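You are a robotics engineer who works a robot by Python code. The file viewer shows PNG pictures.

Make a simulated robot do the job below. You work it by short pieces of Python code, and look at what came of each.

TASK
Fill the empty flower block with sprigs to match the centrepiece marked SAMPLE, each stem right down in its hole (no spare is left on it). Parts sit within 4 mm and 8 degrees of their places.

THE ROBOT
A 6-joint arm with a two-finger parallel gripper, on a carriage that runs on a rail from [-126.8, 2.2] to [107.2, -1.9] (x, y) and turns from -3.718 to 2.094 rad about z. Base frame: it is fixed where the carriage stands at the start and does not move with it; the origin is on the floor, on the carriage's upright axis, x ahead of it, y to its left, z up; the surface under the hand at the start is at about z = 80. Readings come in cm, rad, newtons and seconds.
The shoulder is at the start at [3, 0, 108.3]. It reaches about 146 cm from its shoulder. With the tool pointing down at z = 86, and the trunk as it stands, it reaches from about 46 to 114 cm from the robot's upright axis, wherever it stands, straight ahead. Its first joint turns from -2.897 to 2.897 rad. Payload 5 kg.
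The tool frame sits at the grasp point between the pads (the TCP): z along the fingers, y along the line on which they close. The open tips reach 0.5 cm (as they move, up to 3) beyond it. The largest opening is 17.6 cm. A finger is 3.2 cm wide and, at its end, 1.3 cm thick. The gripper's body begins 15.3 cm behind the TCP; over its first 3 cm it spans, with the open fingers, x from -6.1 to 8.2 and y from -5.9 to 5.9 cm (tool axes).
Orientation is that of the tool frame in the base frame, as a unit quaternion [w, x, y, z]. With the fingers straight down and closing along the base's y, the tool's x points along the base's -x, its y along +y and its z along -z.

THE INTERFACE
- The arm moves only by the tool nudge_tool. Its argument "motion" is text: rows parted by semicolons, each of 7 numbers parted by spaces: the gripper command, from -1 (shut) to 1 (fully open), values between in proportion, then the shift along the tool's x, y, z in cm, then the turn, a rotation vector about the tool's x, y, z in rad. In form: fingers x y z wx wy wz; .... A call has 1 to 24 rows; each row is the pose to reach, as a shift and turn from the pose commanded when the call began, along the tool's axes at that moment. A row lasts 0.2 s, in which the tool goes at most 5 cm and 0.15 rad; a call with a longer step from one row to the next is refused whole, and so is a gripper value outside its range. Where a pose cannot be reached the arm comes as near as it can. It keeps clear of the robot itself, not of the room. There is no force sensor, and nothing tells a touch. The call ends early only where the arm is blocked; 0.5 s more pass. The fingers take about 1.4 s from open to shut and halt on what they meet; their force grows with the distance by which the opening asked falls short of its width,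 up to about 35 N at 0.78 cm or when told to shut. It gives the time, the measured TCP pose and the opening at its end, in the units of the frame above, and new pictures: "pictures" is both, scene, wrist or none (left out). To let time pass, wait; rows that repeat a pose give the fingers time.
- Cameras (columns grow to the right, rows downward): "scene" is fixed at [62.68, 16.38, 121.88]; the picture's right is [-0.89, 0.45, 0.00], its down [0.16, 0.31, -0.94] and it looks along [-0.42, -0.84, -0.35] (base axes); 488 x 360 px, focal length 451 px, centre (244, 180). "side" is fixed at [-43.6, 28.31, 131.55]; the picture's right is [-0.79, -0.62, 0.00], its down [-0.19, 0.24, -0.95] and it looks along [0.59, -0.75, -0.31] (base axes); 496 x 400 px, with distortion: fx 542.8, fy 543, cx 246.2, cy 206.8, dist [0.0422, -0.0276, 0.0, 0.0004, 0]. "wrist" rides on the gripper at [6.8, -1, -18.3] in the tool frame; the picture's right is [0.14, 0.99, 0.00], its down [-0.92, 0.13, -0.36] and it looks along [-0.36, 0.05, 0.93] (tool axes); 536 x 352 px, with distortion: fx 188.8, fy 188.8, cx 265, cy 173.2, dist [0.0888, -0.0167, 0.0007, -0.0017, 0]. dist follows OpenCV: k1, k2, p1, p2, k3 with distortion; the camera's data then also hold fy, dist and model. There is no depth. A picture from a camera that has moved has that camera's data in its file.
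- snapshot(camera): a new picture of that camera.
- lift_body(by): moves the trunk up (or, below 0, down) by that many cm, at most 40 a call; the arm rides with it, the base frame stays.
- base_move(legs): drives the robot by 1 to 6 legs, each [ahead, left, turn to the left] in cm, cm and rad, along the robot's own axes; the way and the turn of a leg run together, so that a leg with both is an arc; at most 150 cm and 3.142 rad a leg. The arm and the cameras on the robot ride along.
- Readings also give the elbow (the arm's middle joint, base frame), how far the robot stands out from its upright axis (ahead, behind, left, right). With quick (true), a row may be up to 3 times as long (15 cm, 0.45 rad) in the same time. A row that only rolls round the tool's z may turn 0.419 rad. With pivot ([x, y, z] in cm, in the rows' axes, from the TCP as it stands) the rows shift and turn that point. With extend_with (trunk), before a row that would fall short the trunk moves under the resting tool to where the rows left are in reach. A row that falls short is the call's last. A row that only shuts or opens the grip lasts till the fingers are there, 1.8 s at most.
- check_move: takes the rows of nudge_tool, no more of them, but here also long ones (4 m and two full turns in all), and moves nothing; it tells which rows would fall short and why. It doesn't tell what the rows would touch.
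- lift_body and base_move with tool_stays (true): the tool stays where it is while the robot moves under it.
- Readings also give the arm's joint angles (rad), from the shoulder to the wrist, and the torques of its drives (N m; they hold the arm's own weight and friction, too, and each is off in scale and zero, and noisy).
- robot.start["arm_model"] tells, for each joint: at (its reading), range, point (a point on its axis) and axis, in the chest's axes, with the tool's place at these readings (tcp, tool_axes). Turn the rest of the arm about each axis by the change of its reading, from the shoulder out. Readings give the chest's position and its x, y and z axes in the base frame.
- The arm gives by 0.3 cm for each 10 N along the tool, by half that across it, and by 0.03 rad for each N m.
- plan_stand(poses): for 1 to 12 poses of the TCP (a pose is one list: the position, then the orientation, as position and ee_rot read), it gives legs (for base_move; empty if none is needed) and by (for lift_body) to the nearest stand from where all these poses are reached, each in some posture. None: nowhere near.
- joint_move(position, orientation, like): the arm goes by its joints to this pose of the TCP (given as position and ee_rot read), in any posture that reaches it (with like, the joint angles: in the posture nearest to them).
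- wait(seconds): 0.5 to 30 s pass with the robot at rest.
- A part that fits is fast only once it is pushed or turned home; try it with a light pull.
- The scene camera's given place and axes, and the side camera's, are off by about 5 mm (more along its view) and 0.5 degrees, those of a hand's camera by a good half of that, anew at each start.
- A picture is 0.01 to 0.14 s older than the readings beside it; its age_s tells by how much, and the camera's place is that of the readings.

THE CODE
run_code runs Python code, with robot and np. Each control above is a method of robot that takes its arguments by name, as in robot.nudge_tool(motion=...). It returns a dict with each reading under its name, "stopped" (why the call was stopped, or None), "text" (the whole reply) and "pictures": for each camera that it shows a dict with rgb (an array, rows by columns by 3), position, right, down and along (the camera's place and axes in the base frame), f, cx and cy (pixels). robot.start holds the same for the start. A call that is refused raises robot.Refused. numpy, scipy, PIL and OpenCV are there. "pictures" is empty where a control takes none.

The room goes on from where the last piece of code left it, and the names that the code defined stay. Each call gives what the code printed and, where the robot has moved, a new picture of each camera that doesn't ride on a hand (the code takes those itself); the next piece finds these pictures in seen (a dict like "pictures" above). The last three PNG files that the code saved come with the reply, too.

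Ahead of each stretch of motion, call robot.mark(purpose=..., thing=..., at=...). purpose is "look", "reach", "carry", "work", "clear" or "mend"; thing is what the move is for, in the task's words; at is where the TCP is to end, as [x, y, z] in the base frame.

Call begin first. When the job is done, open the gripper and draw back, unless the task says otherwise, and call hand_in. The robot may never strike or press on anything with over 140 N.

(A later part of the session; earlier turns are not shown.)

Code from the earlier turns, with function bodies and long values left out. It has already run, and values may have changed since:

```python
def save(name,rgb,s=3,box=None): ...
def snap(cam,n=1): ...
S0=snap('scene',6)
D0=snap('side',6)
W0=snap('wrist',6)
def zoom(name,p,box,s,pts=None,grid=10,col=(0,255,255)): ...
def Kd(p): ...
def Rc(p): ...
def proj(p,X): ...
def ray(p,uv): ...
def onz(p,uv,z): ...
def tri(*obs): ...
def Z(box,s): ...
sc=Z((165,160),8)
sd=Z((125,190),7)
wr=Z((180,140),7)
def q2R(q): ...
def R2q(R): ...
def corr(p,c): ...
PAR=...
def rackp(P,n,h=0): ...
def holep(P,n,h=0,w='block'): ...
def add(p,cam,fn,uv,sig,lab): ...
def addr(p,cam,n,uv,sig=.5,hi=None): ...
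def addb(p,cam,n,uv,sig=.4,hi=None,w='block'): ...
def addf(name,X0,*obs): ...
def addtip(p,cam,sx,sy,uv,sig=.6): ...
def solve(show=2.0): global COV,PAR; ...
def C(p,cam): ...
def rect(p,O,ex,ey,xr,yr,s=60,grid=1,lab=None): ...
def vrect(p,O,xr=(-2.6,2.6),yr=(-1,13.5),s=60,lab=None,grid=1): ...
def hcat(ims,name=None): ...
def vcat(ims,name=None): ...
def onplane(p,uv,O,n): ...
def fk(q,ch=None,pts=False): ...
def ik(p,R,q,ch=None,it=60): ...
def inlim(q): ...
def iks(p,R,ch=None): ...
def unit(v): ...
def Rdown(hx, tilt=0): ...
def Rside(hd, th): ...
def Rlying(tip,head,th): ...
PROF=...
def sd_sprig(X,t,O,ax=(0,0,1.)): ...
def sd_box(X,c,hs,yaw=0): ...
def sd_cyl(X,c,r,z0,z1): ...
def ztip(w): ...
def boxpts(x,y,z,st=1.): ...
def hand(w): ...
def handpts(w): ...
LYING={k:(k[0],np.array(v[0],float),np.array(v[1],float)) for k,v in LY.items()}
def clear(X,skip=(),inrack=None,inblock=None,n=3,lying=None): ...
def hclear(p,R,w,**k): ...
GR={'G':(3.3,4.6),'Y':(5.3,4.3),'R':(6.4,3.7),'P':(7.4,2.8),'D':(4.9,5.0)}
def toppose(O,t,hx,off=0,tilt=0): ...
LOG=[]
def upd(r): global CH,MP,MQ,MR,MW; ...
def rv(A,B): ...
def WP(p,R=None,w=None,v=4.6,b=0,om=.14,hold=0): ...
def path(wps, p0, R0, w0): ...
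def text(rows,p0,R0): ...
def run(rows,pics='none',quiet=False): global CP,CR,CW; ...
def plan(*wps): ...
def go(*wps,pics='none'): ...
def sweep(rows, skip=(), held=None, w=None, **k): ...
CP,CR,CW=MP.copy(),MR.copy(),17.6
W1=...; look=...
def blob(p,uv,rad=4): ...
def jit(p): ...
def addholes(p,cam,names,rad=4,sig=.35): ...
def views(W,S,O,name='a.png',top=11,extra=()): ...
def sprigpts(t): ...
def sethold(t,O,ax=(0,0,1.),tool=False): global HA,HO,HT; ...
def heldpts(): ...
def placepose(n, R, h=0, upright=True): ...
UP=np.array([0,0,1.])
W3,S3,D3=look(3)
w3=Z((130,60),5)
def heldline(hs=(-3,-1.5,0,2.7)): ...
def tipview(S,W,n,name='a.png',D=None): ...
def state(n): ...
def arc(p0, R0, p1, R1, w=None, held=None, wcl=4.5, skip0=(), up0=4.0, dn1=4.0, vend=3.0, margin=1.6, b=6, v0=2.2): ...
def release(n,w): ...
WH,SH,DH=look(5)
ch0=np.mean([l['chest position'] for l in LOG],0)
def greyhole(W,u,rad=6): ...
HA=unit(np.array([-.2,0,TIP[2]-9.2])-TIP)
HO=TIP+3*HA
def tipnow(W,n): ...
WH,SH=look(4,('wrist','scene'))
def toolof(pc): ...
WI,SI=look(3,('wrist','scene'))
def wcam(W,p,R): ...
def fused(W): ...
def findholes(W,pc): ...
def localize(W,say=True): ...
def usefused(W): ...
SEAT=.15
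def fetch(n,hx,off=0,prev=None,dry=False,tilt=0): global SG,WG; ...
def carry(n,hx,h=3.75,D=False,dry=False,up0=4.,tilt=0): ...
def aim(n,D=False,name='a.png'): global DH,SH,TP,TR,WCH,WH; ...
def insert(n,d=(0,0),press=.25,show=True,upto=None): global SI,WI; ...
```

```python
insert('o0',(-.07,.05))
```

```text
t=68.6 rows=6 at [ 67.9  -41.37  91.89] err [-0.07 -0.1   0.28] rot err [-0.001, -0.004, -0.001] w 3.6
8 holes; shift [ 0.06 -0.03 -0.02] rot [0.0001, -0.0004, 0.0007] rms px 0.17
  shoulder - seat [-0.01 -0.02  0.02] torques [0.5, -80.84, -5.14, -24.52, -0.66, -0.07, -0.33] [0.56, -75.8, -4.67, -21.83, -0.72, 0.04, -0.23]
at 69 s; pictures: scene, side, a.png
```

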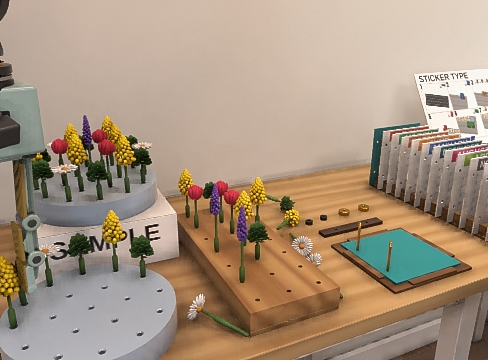

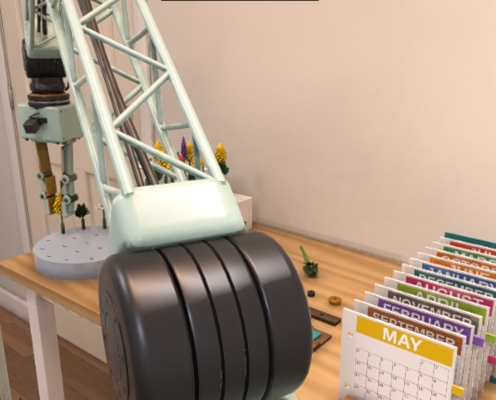

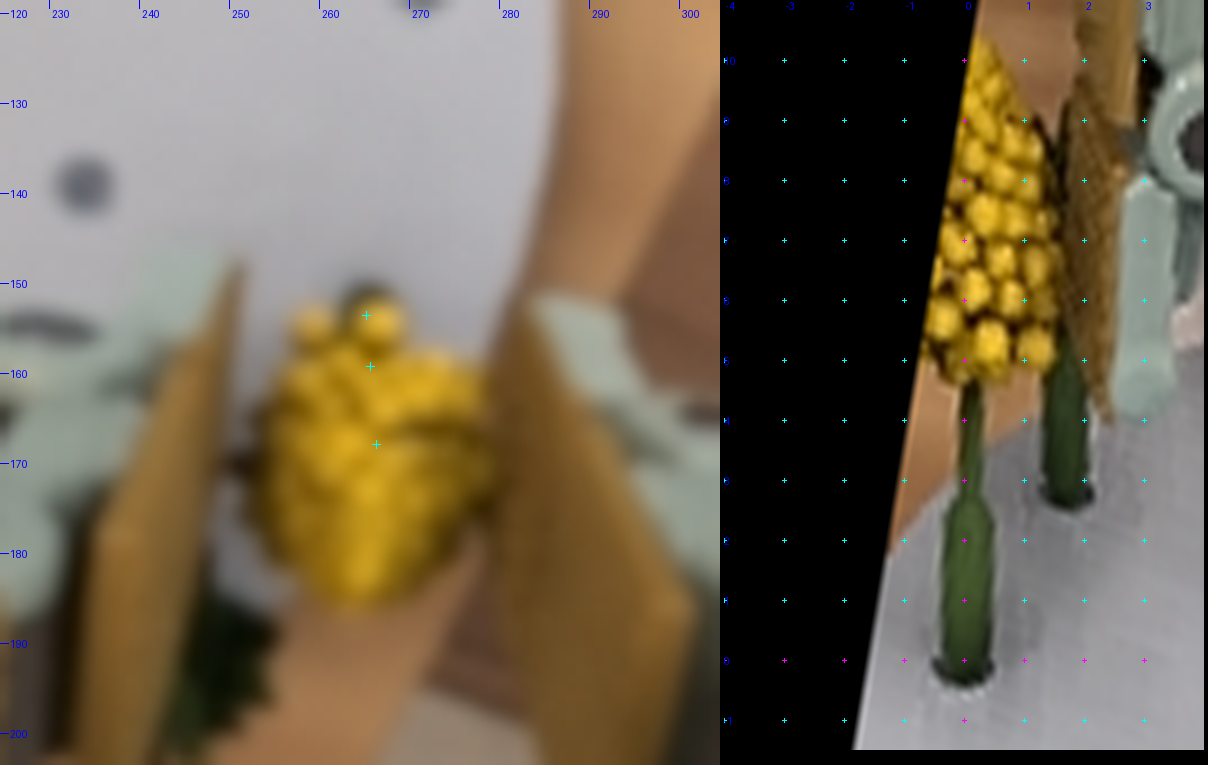

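```python
WCI=wcam(WH,TP,TR); Sc=C(S0,'scene')
t,h=LYING['D3'][1:]
pts=lambda pc,t,h:{'t':proj(pc,t),'h':proj(pc,h)}
u=proj(WCI,(t+h)/2).astype(int); print(u)
pg=wcam(WG,*fused(WG)); ug=proj(pg,(t+h)/2).astype(int); print(ug)
hcat([zoom(None,WH,(u[0]-45,u[1]-45,u[0]+45,u[1]+45),8,pts(WCI,t,h)),zoom(None,S0,(180,285,260,345),10,pts(Sc,t,h))],'a.png')
zoom('b.png',WG,(0,0,536,352),3,pts(pg,t,h),grid=20)
```

```text
[95  4]
[319 181]
at 69 s; pictures: a.png, b.png
```

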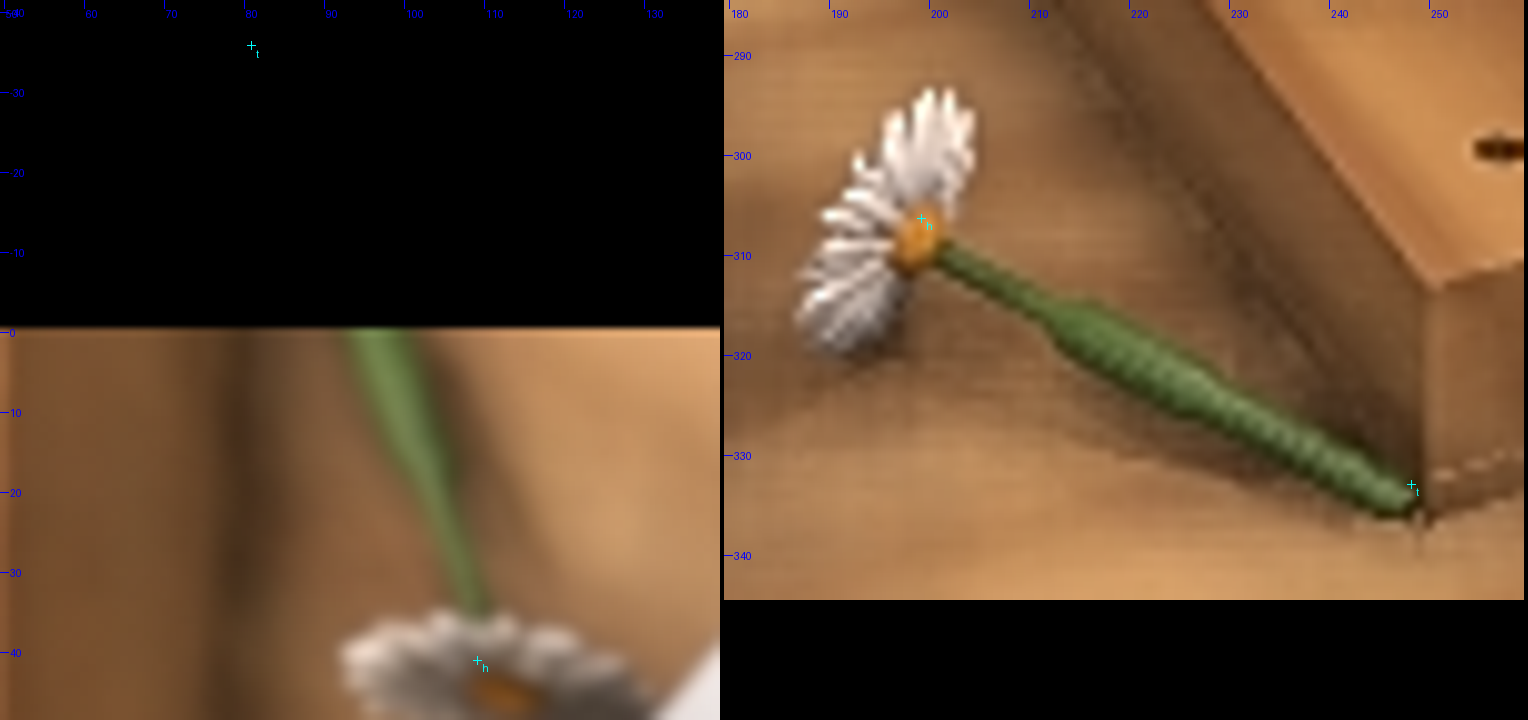

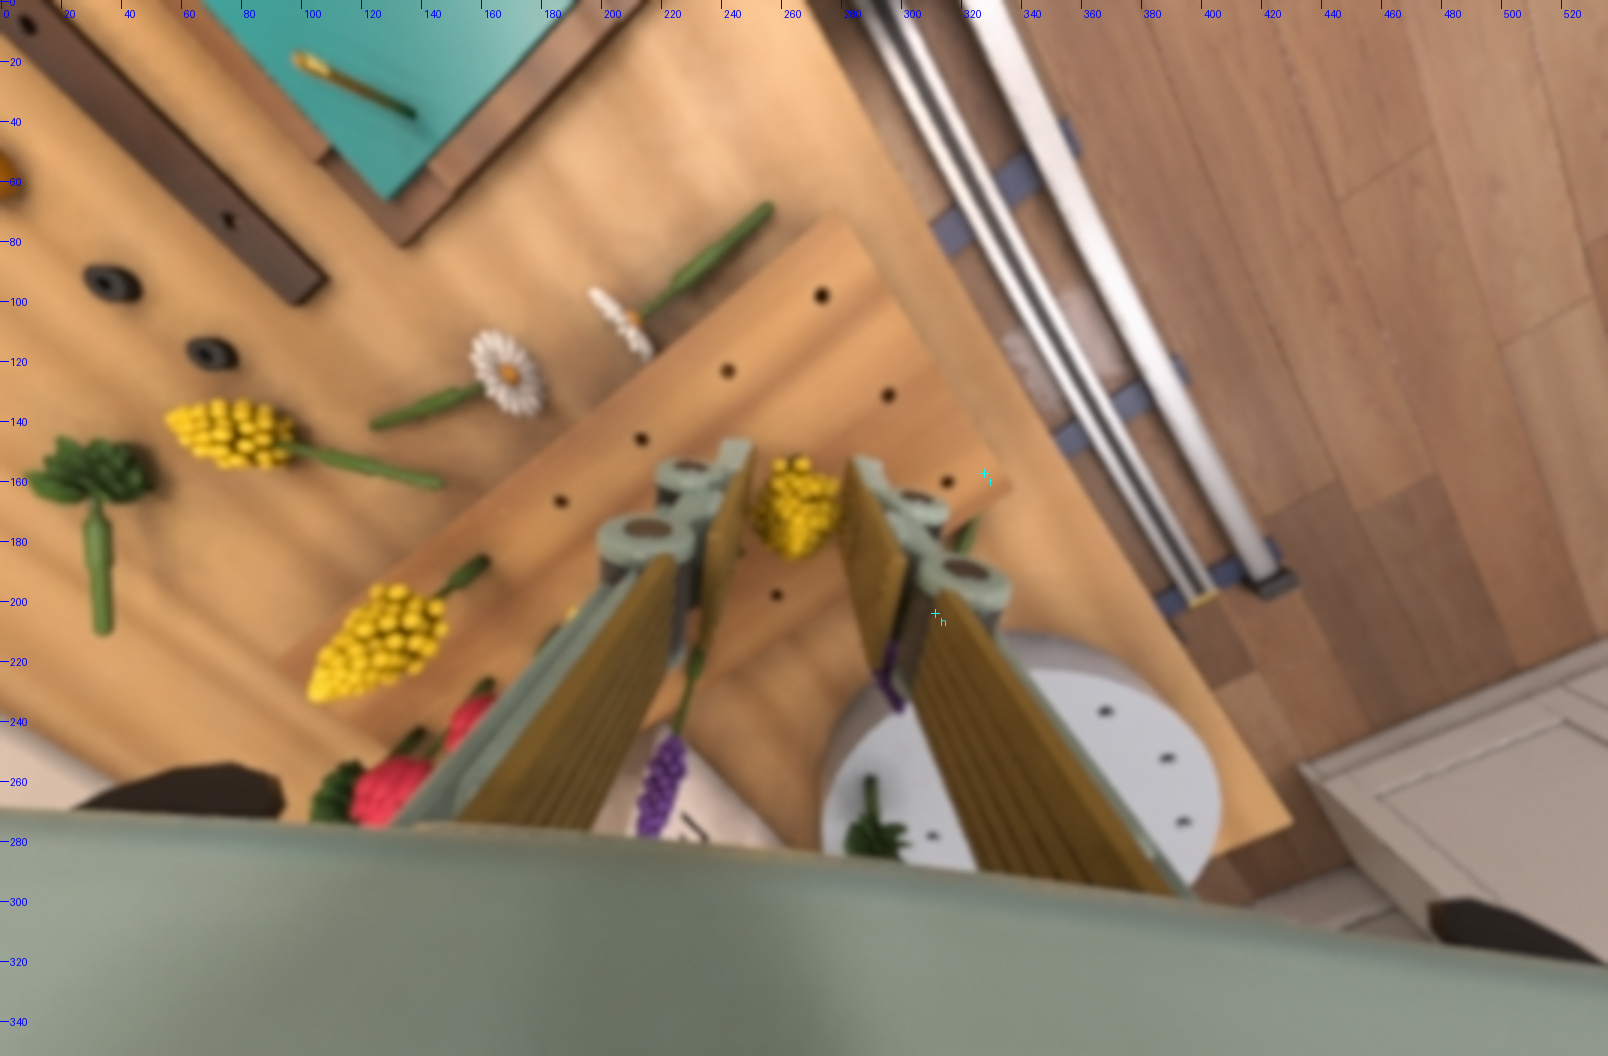

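```python
WB5=WG; g3=Z((0,0),3); w1z=Z((50,105),7)
Sc=C(S0,'scene');Dc=C(D0,'side');W0c=C(W0,'wrist');W1c=C(W1,'wrist');W3c=C(W3,'wrist')
print('D3 c',*tri((Sc,(198.8,308.3)),(W3c,w3(785,78)),(WCI,(112.6,45.3))))
c3=tri((Sc,(198.8,308.3)),(W3c,w3(785,78)),(WCI,(112.6,45.3)))[0]
for z in (80.1,80.2,80.3,80.4): t=onz(Sc,(248.6,335.2),z); print(t,np.linalg.norm(t-c3))
LL={'G tip':[(Dc,sd(1231,394)),(W0c,wr(401,264)),(W1c,w1z(223,845)),(pg,g3(104,634))],'G neck':[(W1c,w1z(219,615)),(pg,g3(96,508))],
'Y tip':[(Dc,sd(777,558)),(W0c,wr(807,404)),(W1c,w1z(838,576)),(pg,g3(442,486))],'Y top':[(Dc,sd(1221,616)),(W0c,wr(641,142)),(W1c,w1z(347,459)),(pg,g3(166,416))],
'D1 tip':[(Dc,sd(948,666)),(W0c,wr(764,272)),(Sc,sc(996,588)),(W1c,w1z(703,463)),(pg,g3(371,427))],'D1 c':[(Dc,sd(702,686)),(Sc,sc(1095,688)),(W1c,w1z(963,383)),(pg,g3(509,374))],
'D2 tip':[(Dc,sd(291,925)),(W1c,w1z(1434,92)),(pg,g3(771,204))],'D2 c':[(Dc,sd(506,753)),(W1c,w1z(1188,290)),(pg,g3(632,319))]}
LT={}
for k,o in LL.items(): LT[k],e=tri(*o); print(k,LT[k],e)
print([np.linalg.norm(LT[a]-LT[b]).round(2) for a,b in [('Y tip','Y top'),('D1 tip','D1 c'),('D2 tip','D2 c')]])
```

```text
D3 c [ 44.02 -37.43  81.47] [[-1.6, -0.1], [-0.9, -1.8], [0.6, -0.2]]
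[ 39.16 -30.22  80.1 ] 8.808216946421952
[ 39.21 -30.11  80.2 ] 8.853207407300077
[ 39.27 -30.    80.3 ] 8.900800486112045
[ 39.32 -29.89  80.4 ] 8.950954667851551
G tip [ 17.7  -70.02  83.88] [[-0.2, 0.1], [0.0, -0.2], [-0.2, 0.0], [-0.1, 0.3]]
G neck [ 13.12 -66.06  82.15] [[-0.2, 0.1], [0.2, -0.2]]
Y tip [ 22.06 -51.93  83.35] [[0.1, -0.1], [0.0, -0.2], [0.4, 0.4], [-0.2, -0.2]]
Y top [ 11.98 -60.74  81.05] [[-0.2, 0.2], [0.1, -0.1], [-0.1, -0.4], [-0.3, 0.7]]
D1 tip [ 17.54 -54.4   80.19] [[-0.1, -0.0], [-0.3, 0.1], [0.7, 0.1], [0.3, 0.1], [-0.2, 0.2]]
D1 c [ 20.14 -46.14  81.96] [[-0.0, 0.0], [0.1, -0.0], [0.2, -0.1], [-0.3, 0.2]]
D2 tip [ 21.96 -31.72  80.22] [[0.3, -0.1], [0.4, -0.1], [-0.1, 0.2]]
D2 c [ 21.83 -39.79  81.92] [[0.1, -0.0], [0.1, -0.1], [-0.0, 0.1]]
[np.float64(13.58), np.float64(8.84), np.float64(8.24)]
at 69 s; pictures: none, as the robot has not moved
```

```python
print(onz(W3c,w3(785,78),81.9),onz(WCI,(112.6,45.3),81.9),onz(Sc,(198.8,308.3),81.82))
tip3=np.array([39.21,-30.11,80.2]); hd3=onz(Sc,(198.8,308.3),81.82); print(np.linalg.norm(hd3-tip3))
def setlying(k,tip,toward):
    a=unit(np.array(toward)-tip); LYING[k]=(k[0],np.array(tip)+.15*a,np.array(tip)+8*a)
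setlying('D3',tip3,hd3);setlying('D1',LT['D1 tip'],LT['D1 c']);setlying('D2',LT['D2 tip'],LT['D2 c']);setlying('Y',LT['Y tip'],LT['Y top']);setlying('G',LT['G tip'],LT['G neck'])
def lyingpose(k,th,he,depth=None,zmin=80.28,w=.8,dy=0):
    # fingers' head-side edge crosses the stem at height he; depth = how far that edge's corner passes the stem's axis
    t,tip,h=LYING[k]; a=unit(h-tip); O=tip+3*a; R=Rlying(tip,h,th); E=O+he*a; zt=ztip(1.9)
    def P(d): return E+d*R[:,2]+1.6*R[:,0]-zt*R[:,2]+dy*R[:,1]
    def low(d): return min((P(d)+R@[x,0,zt])[2] for x in(-1.6,1.6))
    d=3. if depth is None else depth
    while low(d)<zmin: d-=.02
    p=P(d); cs=[(p+R@[x,0,zt]) for x in(-1.6,1.6)]
    print(k,'tilt from vertical %.0f'%np.degrees(np.arccos(-R[2,2])),'heading %.0f'%np.degrees(np.arctan2(R[1,0],R[0,0])),'corners (h, beyond axis, z):',[(round((c-O)@a,2),round((c-O)@unit(R[:,2]-a*(a@R[:,2])),2),round(c[2],2)) for c in cs])
    return p,R
pg3,Rg3=lyingpose('D3',16,4.05)
print(hclear(pg3,Rg3,1.9,n=6))
release('o0',4.6)
ph=pg3-3.2*Rg3[:,2]
wps=arc(CP,CR,ph,Rg3,1.9,wcl=4.6,v0=3,dn1=3)
rows=plan(*wps); sweep(rows,skip=('o0',))
robot.mark(purpose='reach',thing='daisy sprig lying on the table',at=pg3.tolist())
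run(rows)
WL,SL=look(5,('wrist','scene')); TP,TR=localize(WL); wc=wcam(WL,TP,TR)
def lyview(k,W,wc,S,name='a.png'):
    t,tip,h=LYING[k]; a=unit(h-tip); L_={f'_{x}':tip+(3+x)*a for x in(-3.15,0,2.7,5.7)}
    w=W['w']; L_.update({f'_f{sx}{sy}':TP+TR@[1.6*sx,w/2*sy,ztip(w)] for sx in(-1,1) for sy in(-1,1)})
    u=proj(wc,tip+5*a).astype(int); Sc=C(S,'scene'); v=proj(Sc,tip+5*a+[0,0,1.5]).astype(int)
    return hcat([zoom(None,W,(u[0]-35,u[1]-50,u[0]+35,u[1]+50),9,{n:proj(wc,x) for n,x in L_.items()}),zoom(None,S,(v[0]-45,v[1]-50,v[0]+45,v[1]+40),10,{n:proj(Sc,x) for n,x in L_.items()})],name)
lyview('D3',WL,wc,SL)
```

```text
[ 44.28 -37.54  81.9 ] [ 44.23 -37.46  81.9 ] [ 43.99 -36.84  81.82]
8.41057655053966
D3 tilt from vertical 5 heading 125 corners (h, beyond axis, z): [(np.float64(3.69), np.float64(1.25), np.float64(80.29)), (np.float64(0.62), np.float64(0.37), np.float64(80.56))]
[('table', 0.24), ('rack', 0.27), ('D3', 0.55), ('A5', 1.3), ('block', 2.34), ('A3', 6.73)]
t=69.5 rows=1 at [ 67.9  -41.22  91.6 ] err [-0.07  0.05 -0.01] rot err [0.001, -0.001, 0.002] w 4.55
12 rows; clear [('rack', 0.81), ('D3', 0.84), ('o330', 1.66), ('A5', 1.93), ('o300', 4.42)] joint margin 0.64 step 0.12 q end [0.55 0.65 1.93 0.06 0.64 0.36]
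t=72.4 rows=12 at [ 42.51 -34.88  86.39] err [-0.1   0.02 -0.1 ] rot err [0.004, 0.002, -0.001] w 1.87
5 holes; shift [ 0.02 -0.02 -0.01] rot [-0.0001, 0.0002, -0.0001] rms px 0.10
at 72 s; pictures: scene, side, a.png
```

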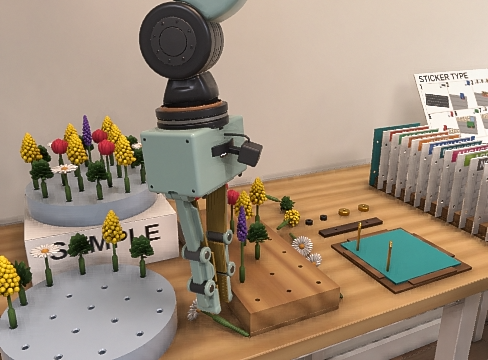

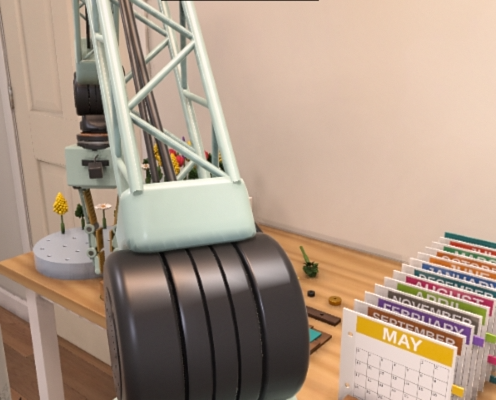

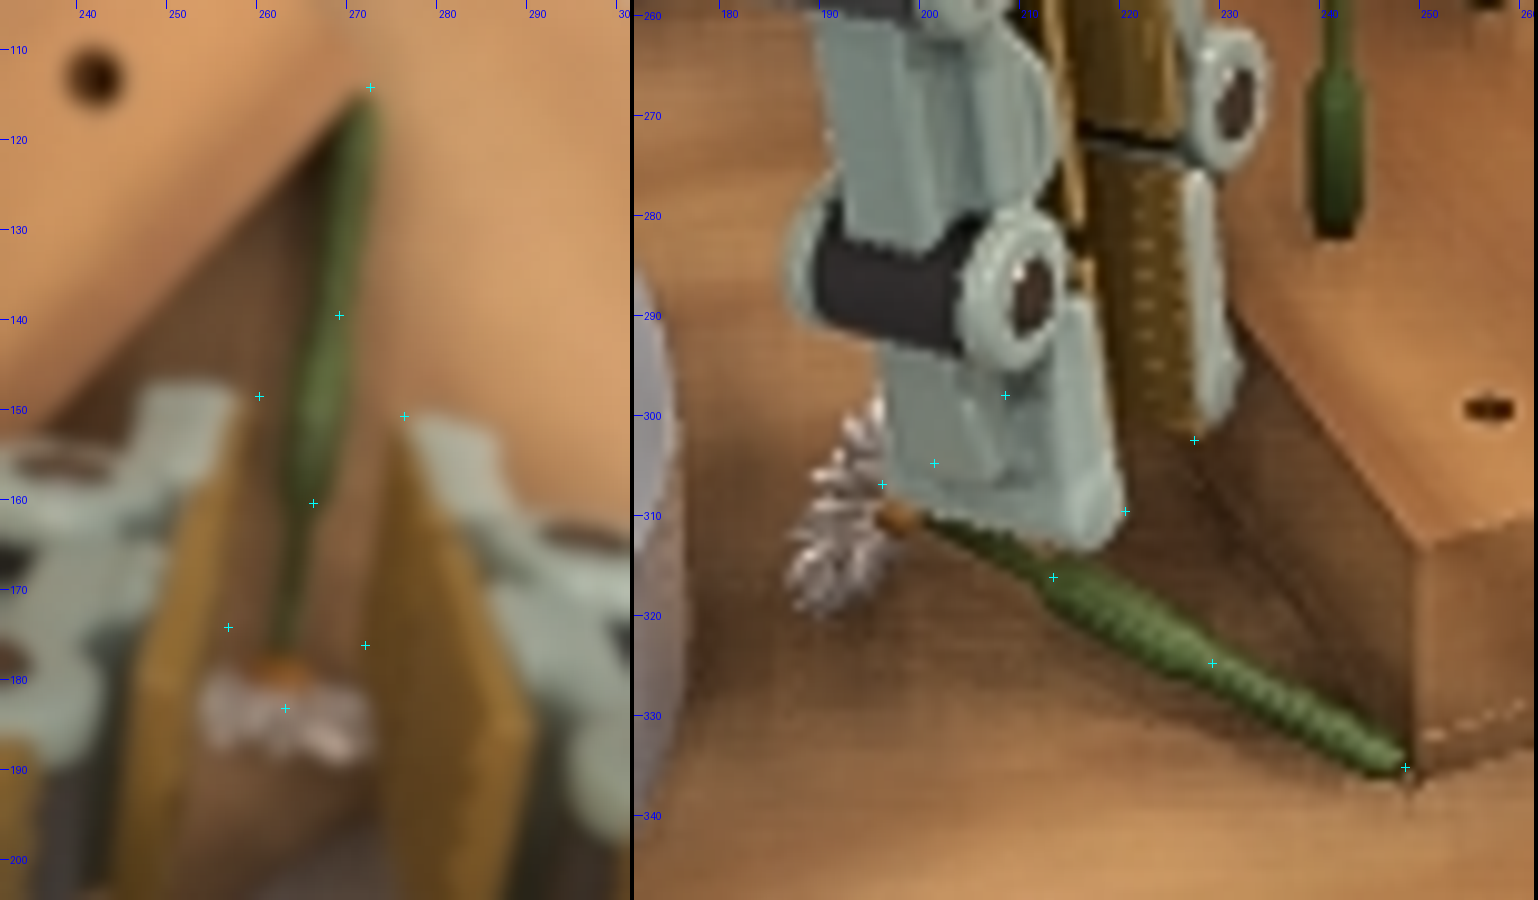

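```python
go(WP(pg3-1.2*Rg3[:,2],v=1.5),WP(pg3,v=.6,hold=1),WP(pg3,w=0,hold=1))
WL,SL=look(5,('wrist','scene')); TP,TR=localize(WL); wc=wcam(WL,TP,TR)
lyview('D3',WL,wc,SL); print(LOG[-1]['joint torques'],LOG[-2]['joint torques'])
```

```text
t=74.1 rows=5 at [ 42.52 -34.69  83.29] err [ 0.06 -0.01 -0.01] rot err [0.003, 0.001, -0.001] w 0.83
5 holes; shift [ 0.03 -0.01  0.03] rot [-0.0001, 0.0, -0.0] rms px 0.07
[0.53, -64.32, -4.36, -15.53, -0.59, 0.18, -0.21] [0.56, -62.28, -4.43, -16.67, -0.64, 0.34, -0.24]
at 74 s; pictures: scene, side, a.png
```

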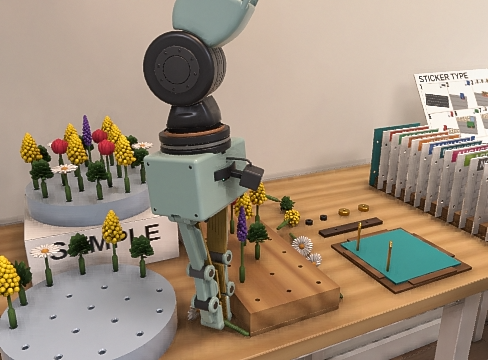

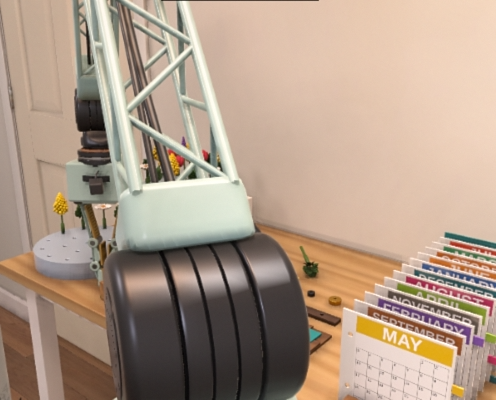

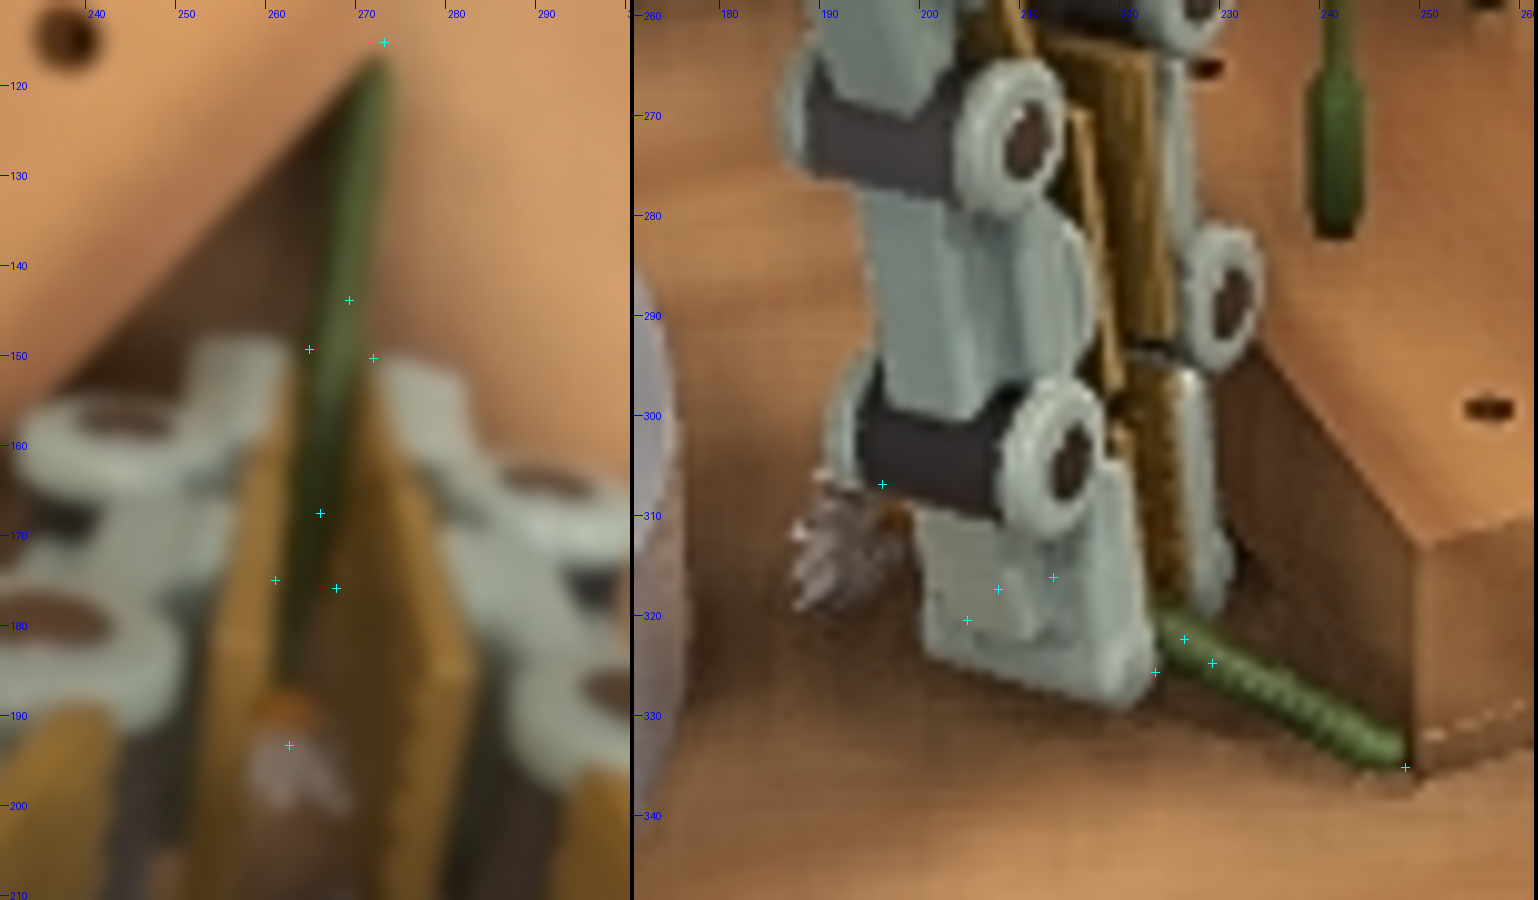

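```python
def holdlying(k):
    t,tip,h=LYING.pop(k); a=unit(h-tip); O=TR.T@(tip+3*a-TP); A=TR.T@a; O[1]=-.13; A[1]=0; sethold(t,O,A,True); print('held',HO,HA,'theta %.1f'%np.degrees(np.arcsin(-HA[2])))
holdlying('D3')
def jcurve(poses,qs,qe,n=24):
    # Bezier in joint space through poses[0], (poses[1], poses[2]) to poses[3]; qs, qe seed the two ends
    a,e1=ik(*poses[0],qs);b,e2=ik(*poses[1],a);d,e3=ik(*poses[3],qe);c,e4=ik(*poses[2],d); assert max(e1,e2,e3,e4)<1e-3
    print('q from',a,'to',d)
    return [fk((1-t)**3*a+3*t*(1-t)**2*b+3*t*t*(1-t)*c+t**3*d) for t in np.linspace(0,1,n+1)]
def sidepose(n,hd,h):
    th=np.degrees(np.arcsin(-HA[2])); return placepose(n,Rside(hd,th),h+SEAT)
def sideplan(n,hd,l1=20,l2=16,lift=5,h=3.75,qe=(.1,.9,2.2,.9,-1.2,0)):
    ph,Rh=sidepose(n,hd,h); a=CP-lift*CR[:,2]
    cv=jcurve([(a,CR),(a+(l1-lift)*UP,CR),(ph+l2*UP,Rh),(ph+3*UP,Rh)],MQ,qe)
    wps=[WP(p,R,v=2.5 if i==0 else 4.6) for i,(p,R) in enumerate(cv)]+[WP(ph+1.5*UP,Rh,v=2),WP(ph,Rh,v=.6)]
    rows=plan(*wps); sweep(rows[2:],held=heldpts(),w=MW); print('at the seat',hclear(*sidepose(n,hd,0),1.9,n=4))
    return rows
CH=ch0
rows=sideplan('o60',-55)
for i in range(0,len(rows),24): pass
print(robot.check_move(motion=text(rows[:24],CP,CR))['text'])
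q=MQ.copy()
for p,R,w in rows: q,_=ik(p,R,q); print(p,q)
```

```text
held [ 2.31 -0.13  2.71] [-0.96  0.   -0.28] theta 16.2
q from [0.55 0.63 1.92 0.05 0.67 0.36] to [ 0.09  0.83  2.19  0.9  -1.21 -0.1 ]
17 rows; clear [('held-rack', 0.5), ('held-block', 0.9), ('rack', 1.68), ('A5', 2.69), ('block', 2.98)] joint margin 0.38 step 0.19 q end [ 0.09  0.88  2.18  0.89 -1.24 -0.07]
at the seat [('block', 0.79), ('table', 4.4), ('o0', 6.96), ('rack', 12.84)]
every row is in reach
[ 42.55 -34.81  85.12] [0.55 0.67 1.94 0.06 0.61 0.35]
[ 42.67 -34.98  87.53] [0.55 0.64 1.92 0.05 0.66 0.36]
[ 43.51 -34.9   90.35] [0.55 0.61 1.91 0.06 0.69 0.35]
[ 47.04 -33.8   92.57] [0.52 0.58 1.9  0.11 0.64 0.32]
[ 51.19 -32.44  93.38] [0.49 0.57 1.92 0.18 0.53 0.28]
[ 55.42 -31.15  93.81] [0.45 0.56 1.93 0.25 0.4  0.23]
[ 59.61 -30.07  94.18] [0.41 0.57 1.96 0.33 0.24 0.18]
[ 63.15 -29.42  94.58] [0.37 0.58 1.99 0.4  0.06 0.14]
[ 65.81 -29.23  95.01] [ 0.32  0.59  2.02  0.5  -0.13  0.06]
[ 67.29 -29.49  95.45] [ 0.28  0.61  2.05  0.59 -0.31  0.01]
[ 67.79 -29.99  95.89] [ 0.23  0.63  2.08  0.67 -0.5  -0.04]
[ 67.3  -30.6   96.31] [ 0.19  0.66  2.11  0.74 -0.68 -0.08]
[ 66.11 -31.12  96.63] [ 0.16  0.69  2.14  0.81 -0.85 -0.11]
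[ 64.38 -31.43  96.59] [ 0.12  0.73  2.16  0.87 -1.03 -0.13]
[ 62.56 -31.37  94.71] [ 0.09  0.81  2.19  0.91 -1.19 -0.12]
[ 62.36 -31.32  92.53] [ 0.09  0.84  2.19  0.9  -1.22 -0.09]
[ 62.36 -31.32  91.7 ] [ 0.09  0.86  2.19  0.89 -1.23 -0.08]
[ 62.36 -31.32  91.12] [ 0.09  0.87  2.18  0.89 -1.23 -0.07]
[ 62.36 -31.32  90.54] [ 0.09  0.88  2.18  0.89 -1.24 -0.07]
at 74 s; pictures: scene, side
```

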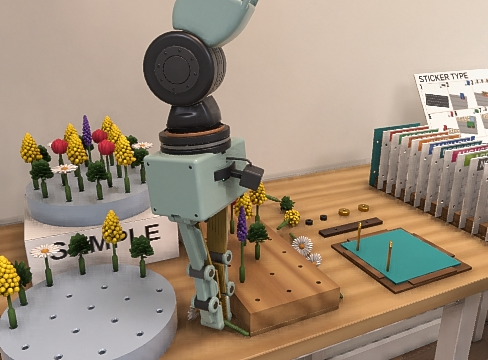

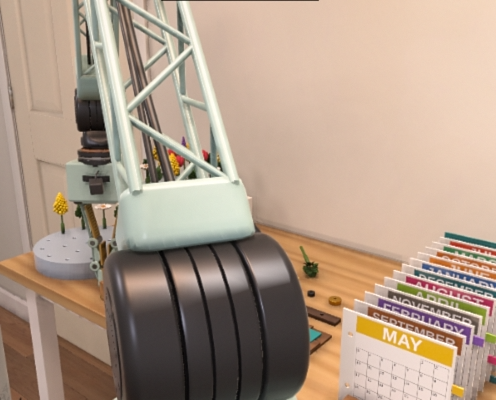

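```python
def jcurve(poses,qs,qe,n=24):
    a,e1=ik(*poses[0],qs);b,e2=ik(*poses[1],a);d,e3=ik(*poses[3],qe);c,e4=ik(*poses[2],d); assert max(e1,e2,e3,e4)<1e-3
    print('q from',a,'to',d); out=[]
    for t in np.linspace(0,1,n+1):
        B=[(1-t)**3,3*t*(1-t)**2,3*t*t*(1-t),t**3]; q=sum(k*x for k,x in zip(B,(a,b,c,d))); p=sum(k*x[0] for k,x in zip(B,poses))
        for it in range(8):
            P,R,J,A=fk(q,pts=True); q[:3]+=np.linalg.solve(np.cross(A,P-J).T[:,:3],p-P)
        out.append(fk(q))
    return out
rows=sideplan('o60',-55)
ck=robot.check_move(motion=text(rows[:24],CP,CR))['text'];print(ck,np.array([r[0] for r in rows]).T)
assert ck.startswith('every row')
robot.mark(purpose='carry',thing='daisy sprig',at=sidepose('o60',-55,0)[0].tolist())
run(rows); print(MQ); aim('o60',True)
```

```text
q from [0.55 0.63 1.92 0.05 0.67 0.36] to [ 0.09  0.83  2.19  0.9  -1.21 -0.1 ]
16 rows; clear [('held-rack', 0.25), ('held-block', 0.9), ('rack', 1.49), ('A5', 2.49), ('block', 3.25)] joint margin 0.30 step 0.20 q end [ 0.09  0.88  2.18  0.89 -1.24 -0.07]
at the seat [('block', 0.79), ('table', 4.4), ('o0', 6.96), ('rack', 12.84)]
every row is in reach [[ 42.55  42.67  42.94  44.27  45.98  47.8   49.74  51.76  53.81  55.79  57.67  59.41  61.01  62.26  62.36  62.36  62.36  62.36]
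 [-34.81 -34.98 -34.98 -34.73 -34.41 -34.07 -33.7  -33.32 -32.93 -32.56 -32.21 -31.88 -31.58 -31.34 -31.32 -31.32 -31.32 -31.32]
 [ 85.19  87.66  90.87  94.97  97.48  99.2  100.4  101.19 101.6  101.57 101.13 100.21  98.52  95.08  92.67  91.73  91.13  90.54]]
t=78.1 rows=18 at [ 62.35 -31.22  90.35] err [-0.01  0.1  -0.19] rot err [-0.003, -0.0, -0.002] w 0.83
[ 0.09  0.88  2.18  0.9  -1.24 -0.07]
2 holes; shift [ 0.05  0.13 -0.13] rot [0.0005, -0.0004, -0.0001] rms px 0.48
  tip px [ 57.3 353.6] hole px [ 58.  356.2]
  tip px [272.  116.4] hole px [271.1 110.9]
  tip px [ 40.1 246. ] hole px [ 41.6 248.2]
  tip - hole [0.02 0.28 0.51]  by command [0.   0.   0.75]
at 78 s; pictures: scene, side, a.png
```

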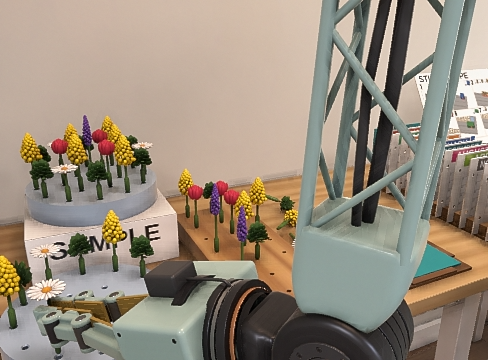

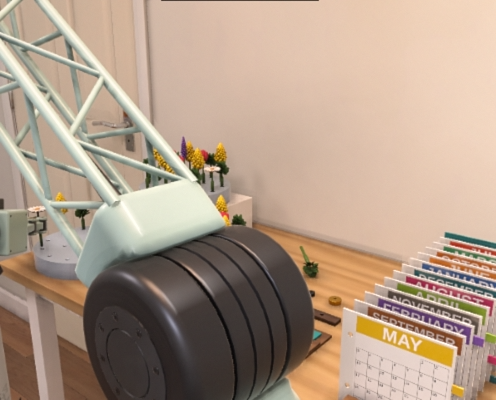

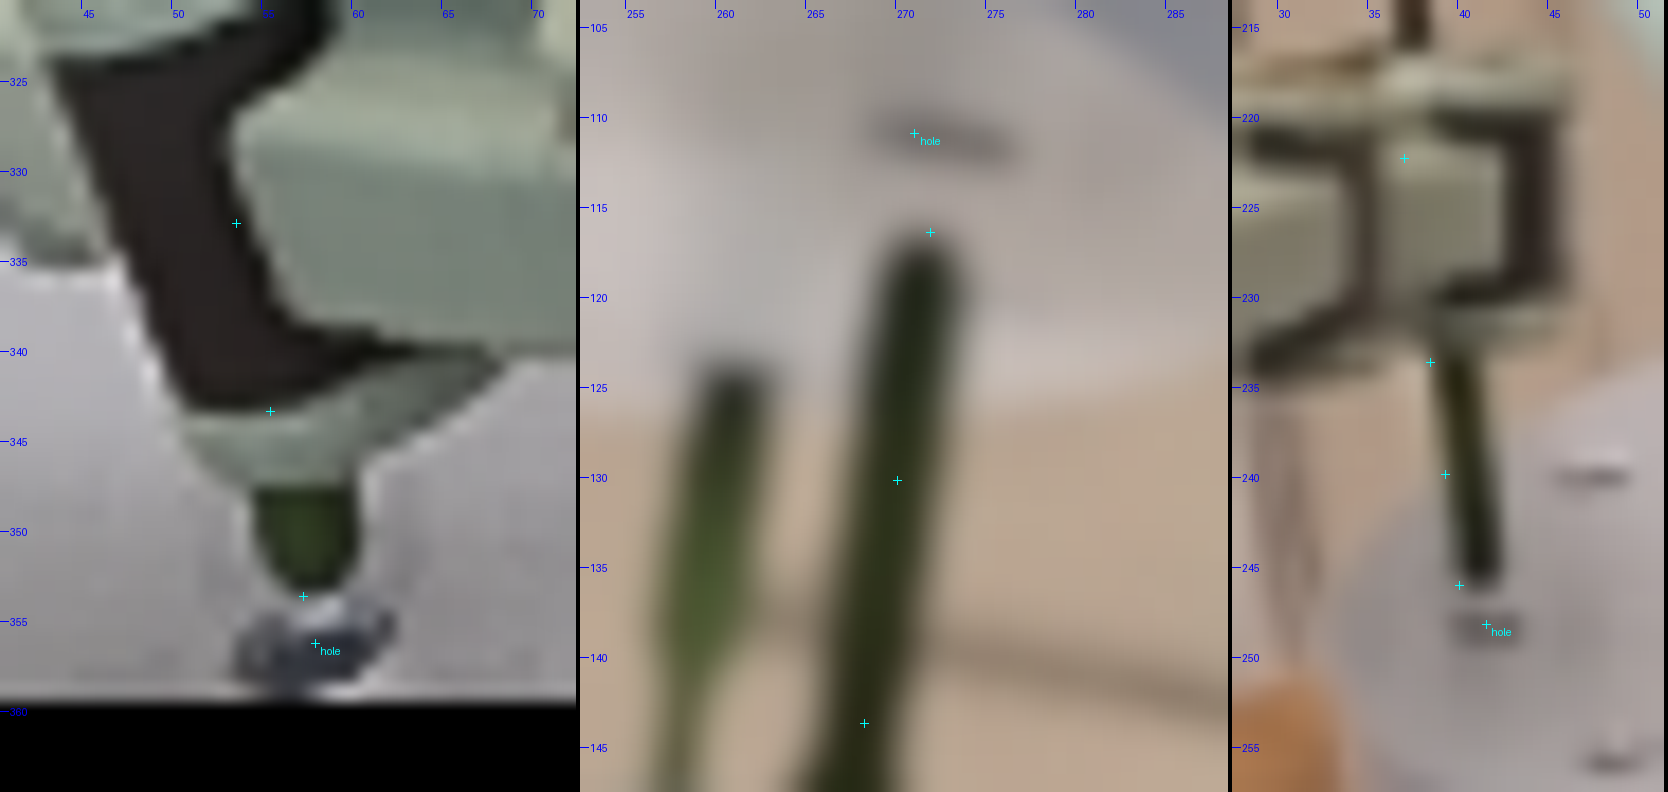

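```python
def reltri(n,**o):
    cams={'s':C(SH,'scene'),'d':C(DH,'side'),'w':wcam(WH,*fused(WH))}; obs=[]
    for k,(t,h) in o.items():
        off=np.zeros(2) if h is None else np.array(h)-proj(cams[k],holep(PAR,n,.05)); obs.append((cams[k],np.array(t)-off))
    X,e=tri(*obs); d=X-holep(PAR,n,SEAT); print('tip - hole',d,e); return d
reltri('o60',s=((57.5,351.3),(57.8,356.3)),d=((41.2,245.5),(41.7,248.3)))
d=reltri('o60',s=((57.5,351.3),(57.8,356.3)),d=((41.2,245.5),(41.7,248.3)),w=((271.5,118),(272.8,111.2)))
print(fused(WH)[0]-CP, fused(WH)[1].T@(holep(PAR,'o60',SEAT)+d-fused(WH)[0]),HO-3*HA)
zoom('a.png',WH,(150,60,400,260),6)
```

```text
tip - hole [-0.06  0.06  0.64] [[0.0, 0.2], [0.0, -0.1]]
tip - hole [-0.07  0.06  0.65] [[0.1, 0.1], [0.1, -0.1], [0.2, -0.1]]
[-0.03  0.16 -0.11] [ 5.18 -0.21  3.59] [ 5.2  -0.13  3.55]
at 78 s; pictures: a.png
```

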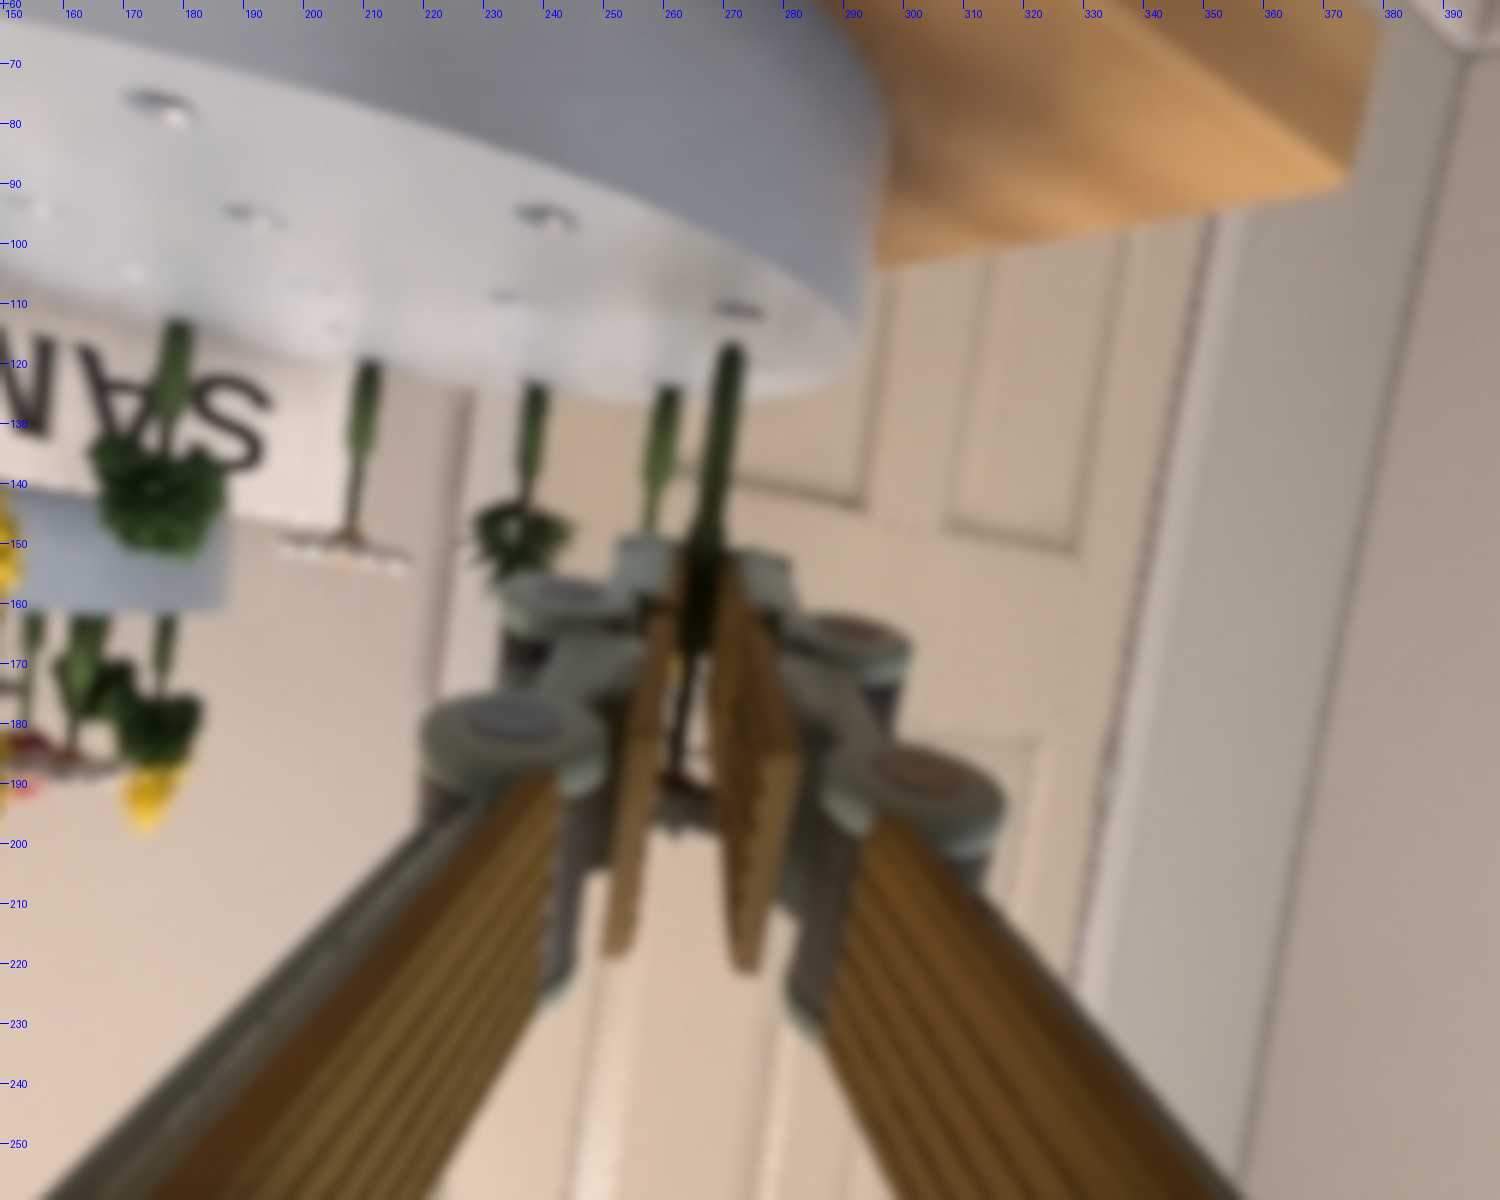

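```python
insert('o60',(.05,.01),press=.15)
zoom('b.png',WI,(200,80,340,220),8)
```

```text
t=79.7 rows=6 at [ 62.38 -31.24  86.77] err [-0.03  0.07  0.13] rot err [-0.009, -0.002, -0.003] w 0.83
no holes seen
  shoulder - seat [-0.06 -0.   -0.06] torques [0.3, -68.09, -5.0, -9.78, -0.78, -3.34, -0.3] [-2.81, -64.82, -4.56, -6.46, -1.5, -1.57, -0.21]
at 80 s; pictures: scene, side, a.png, b.png
```

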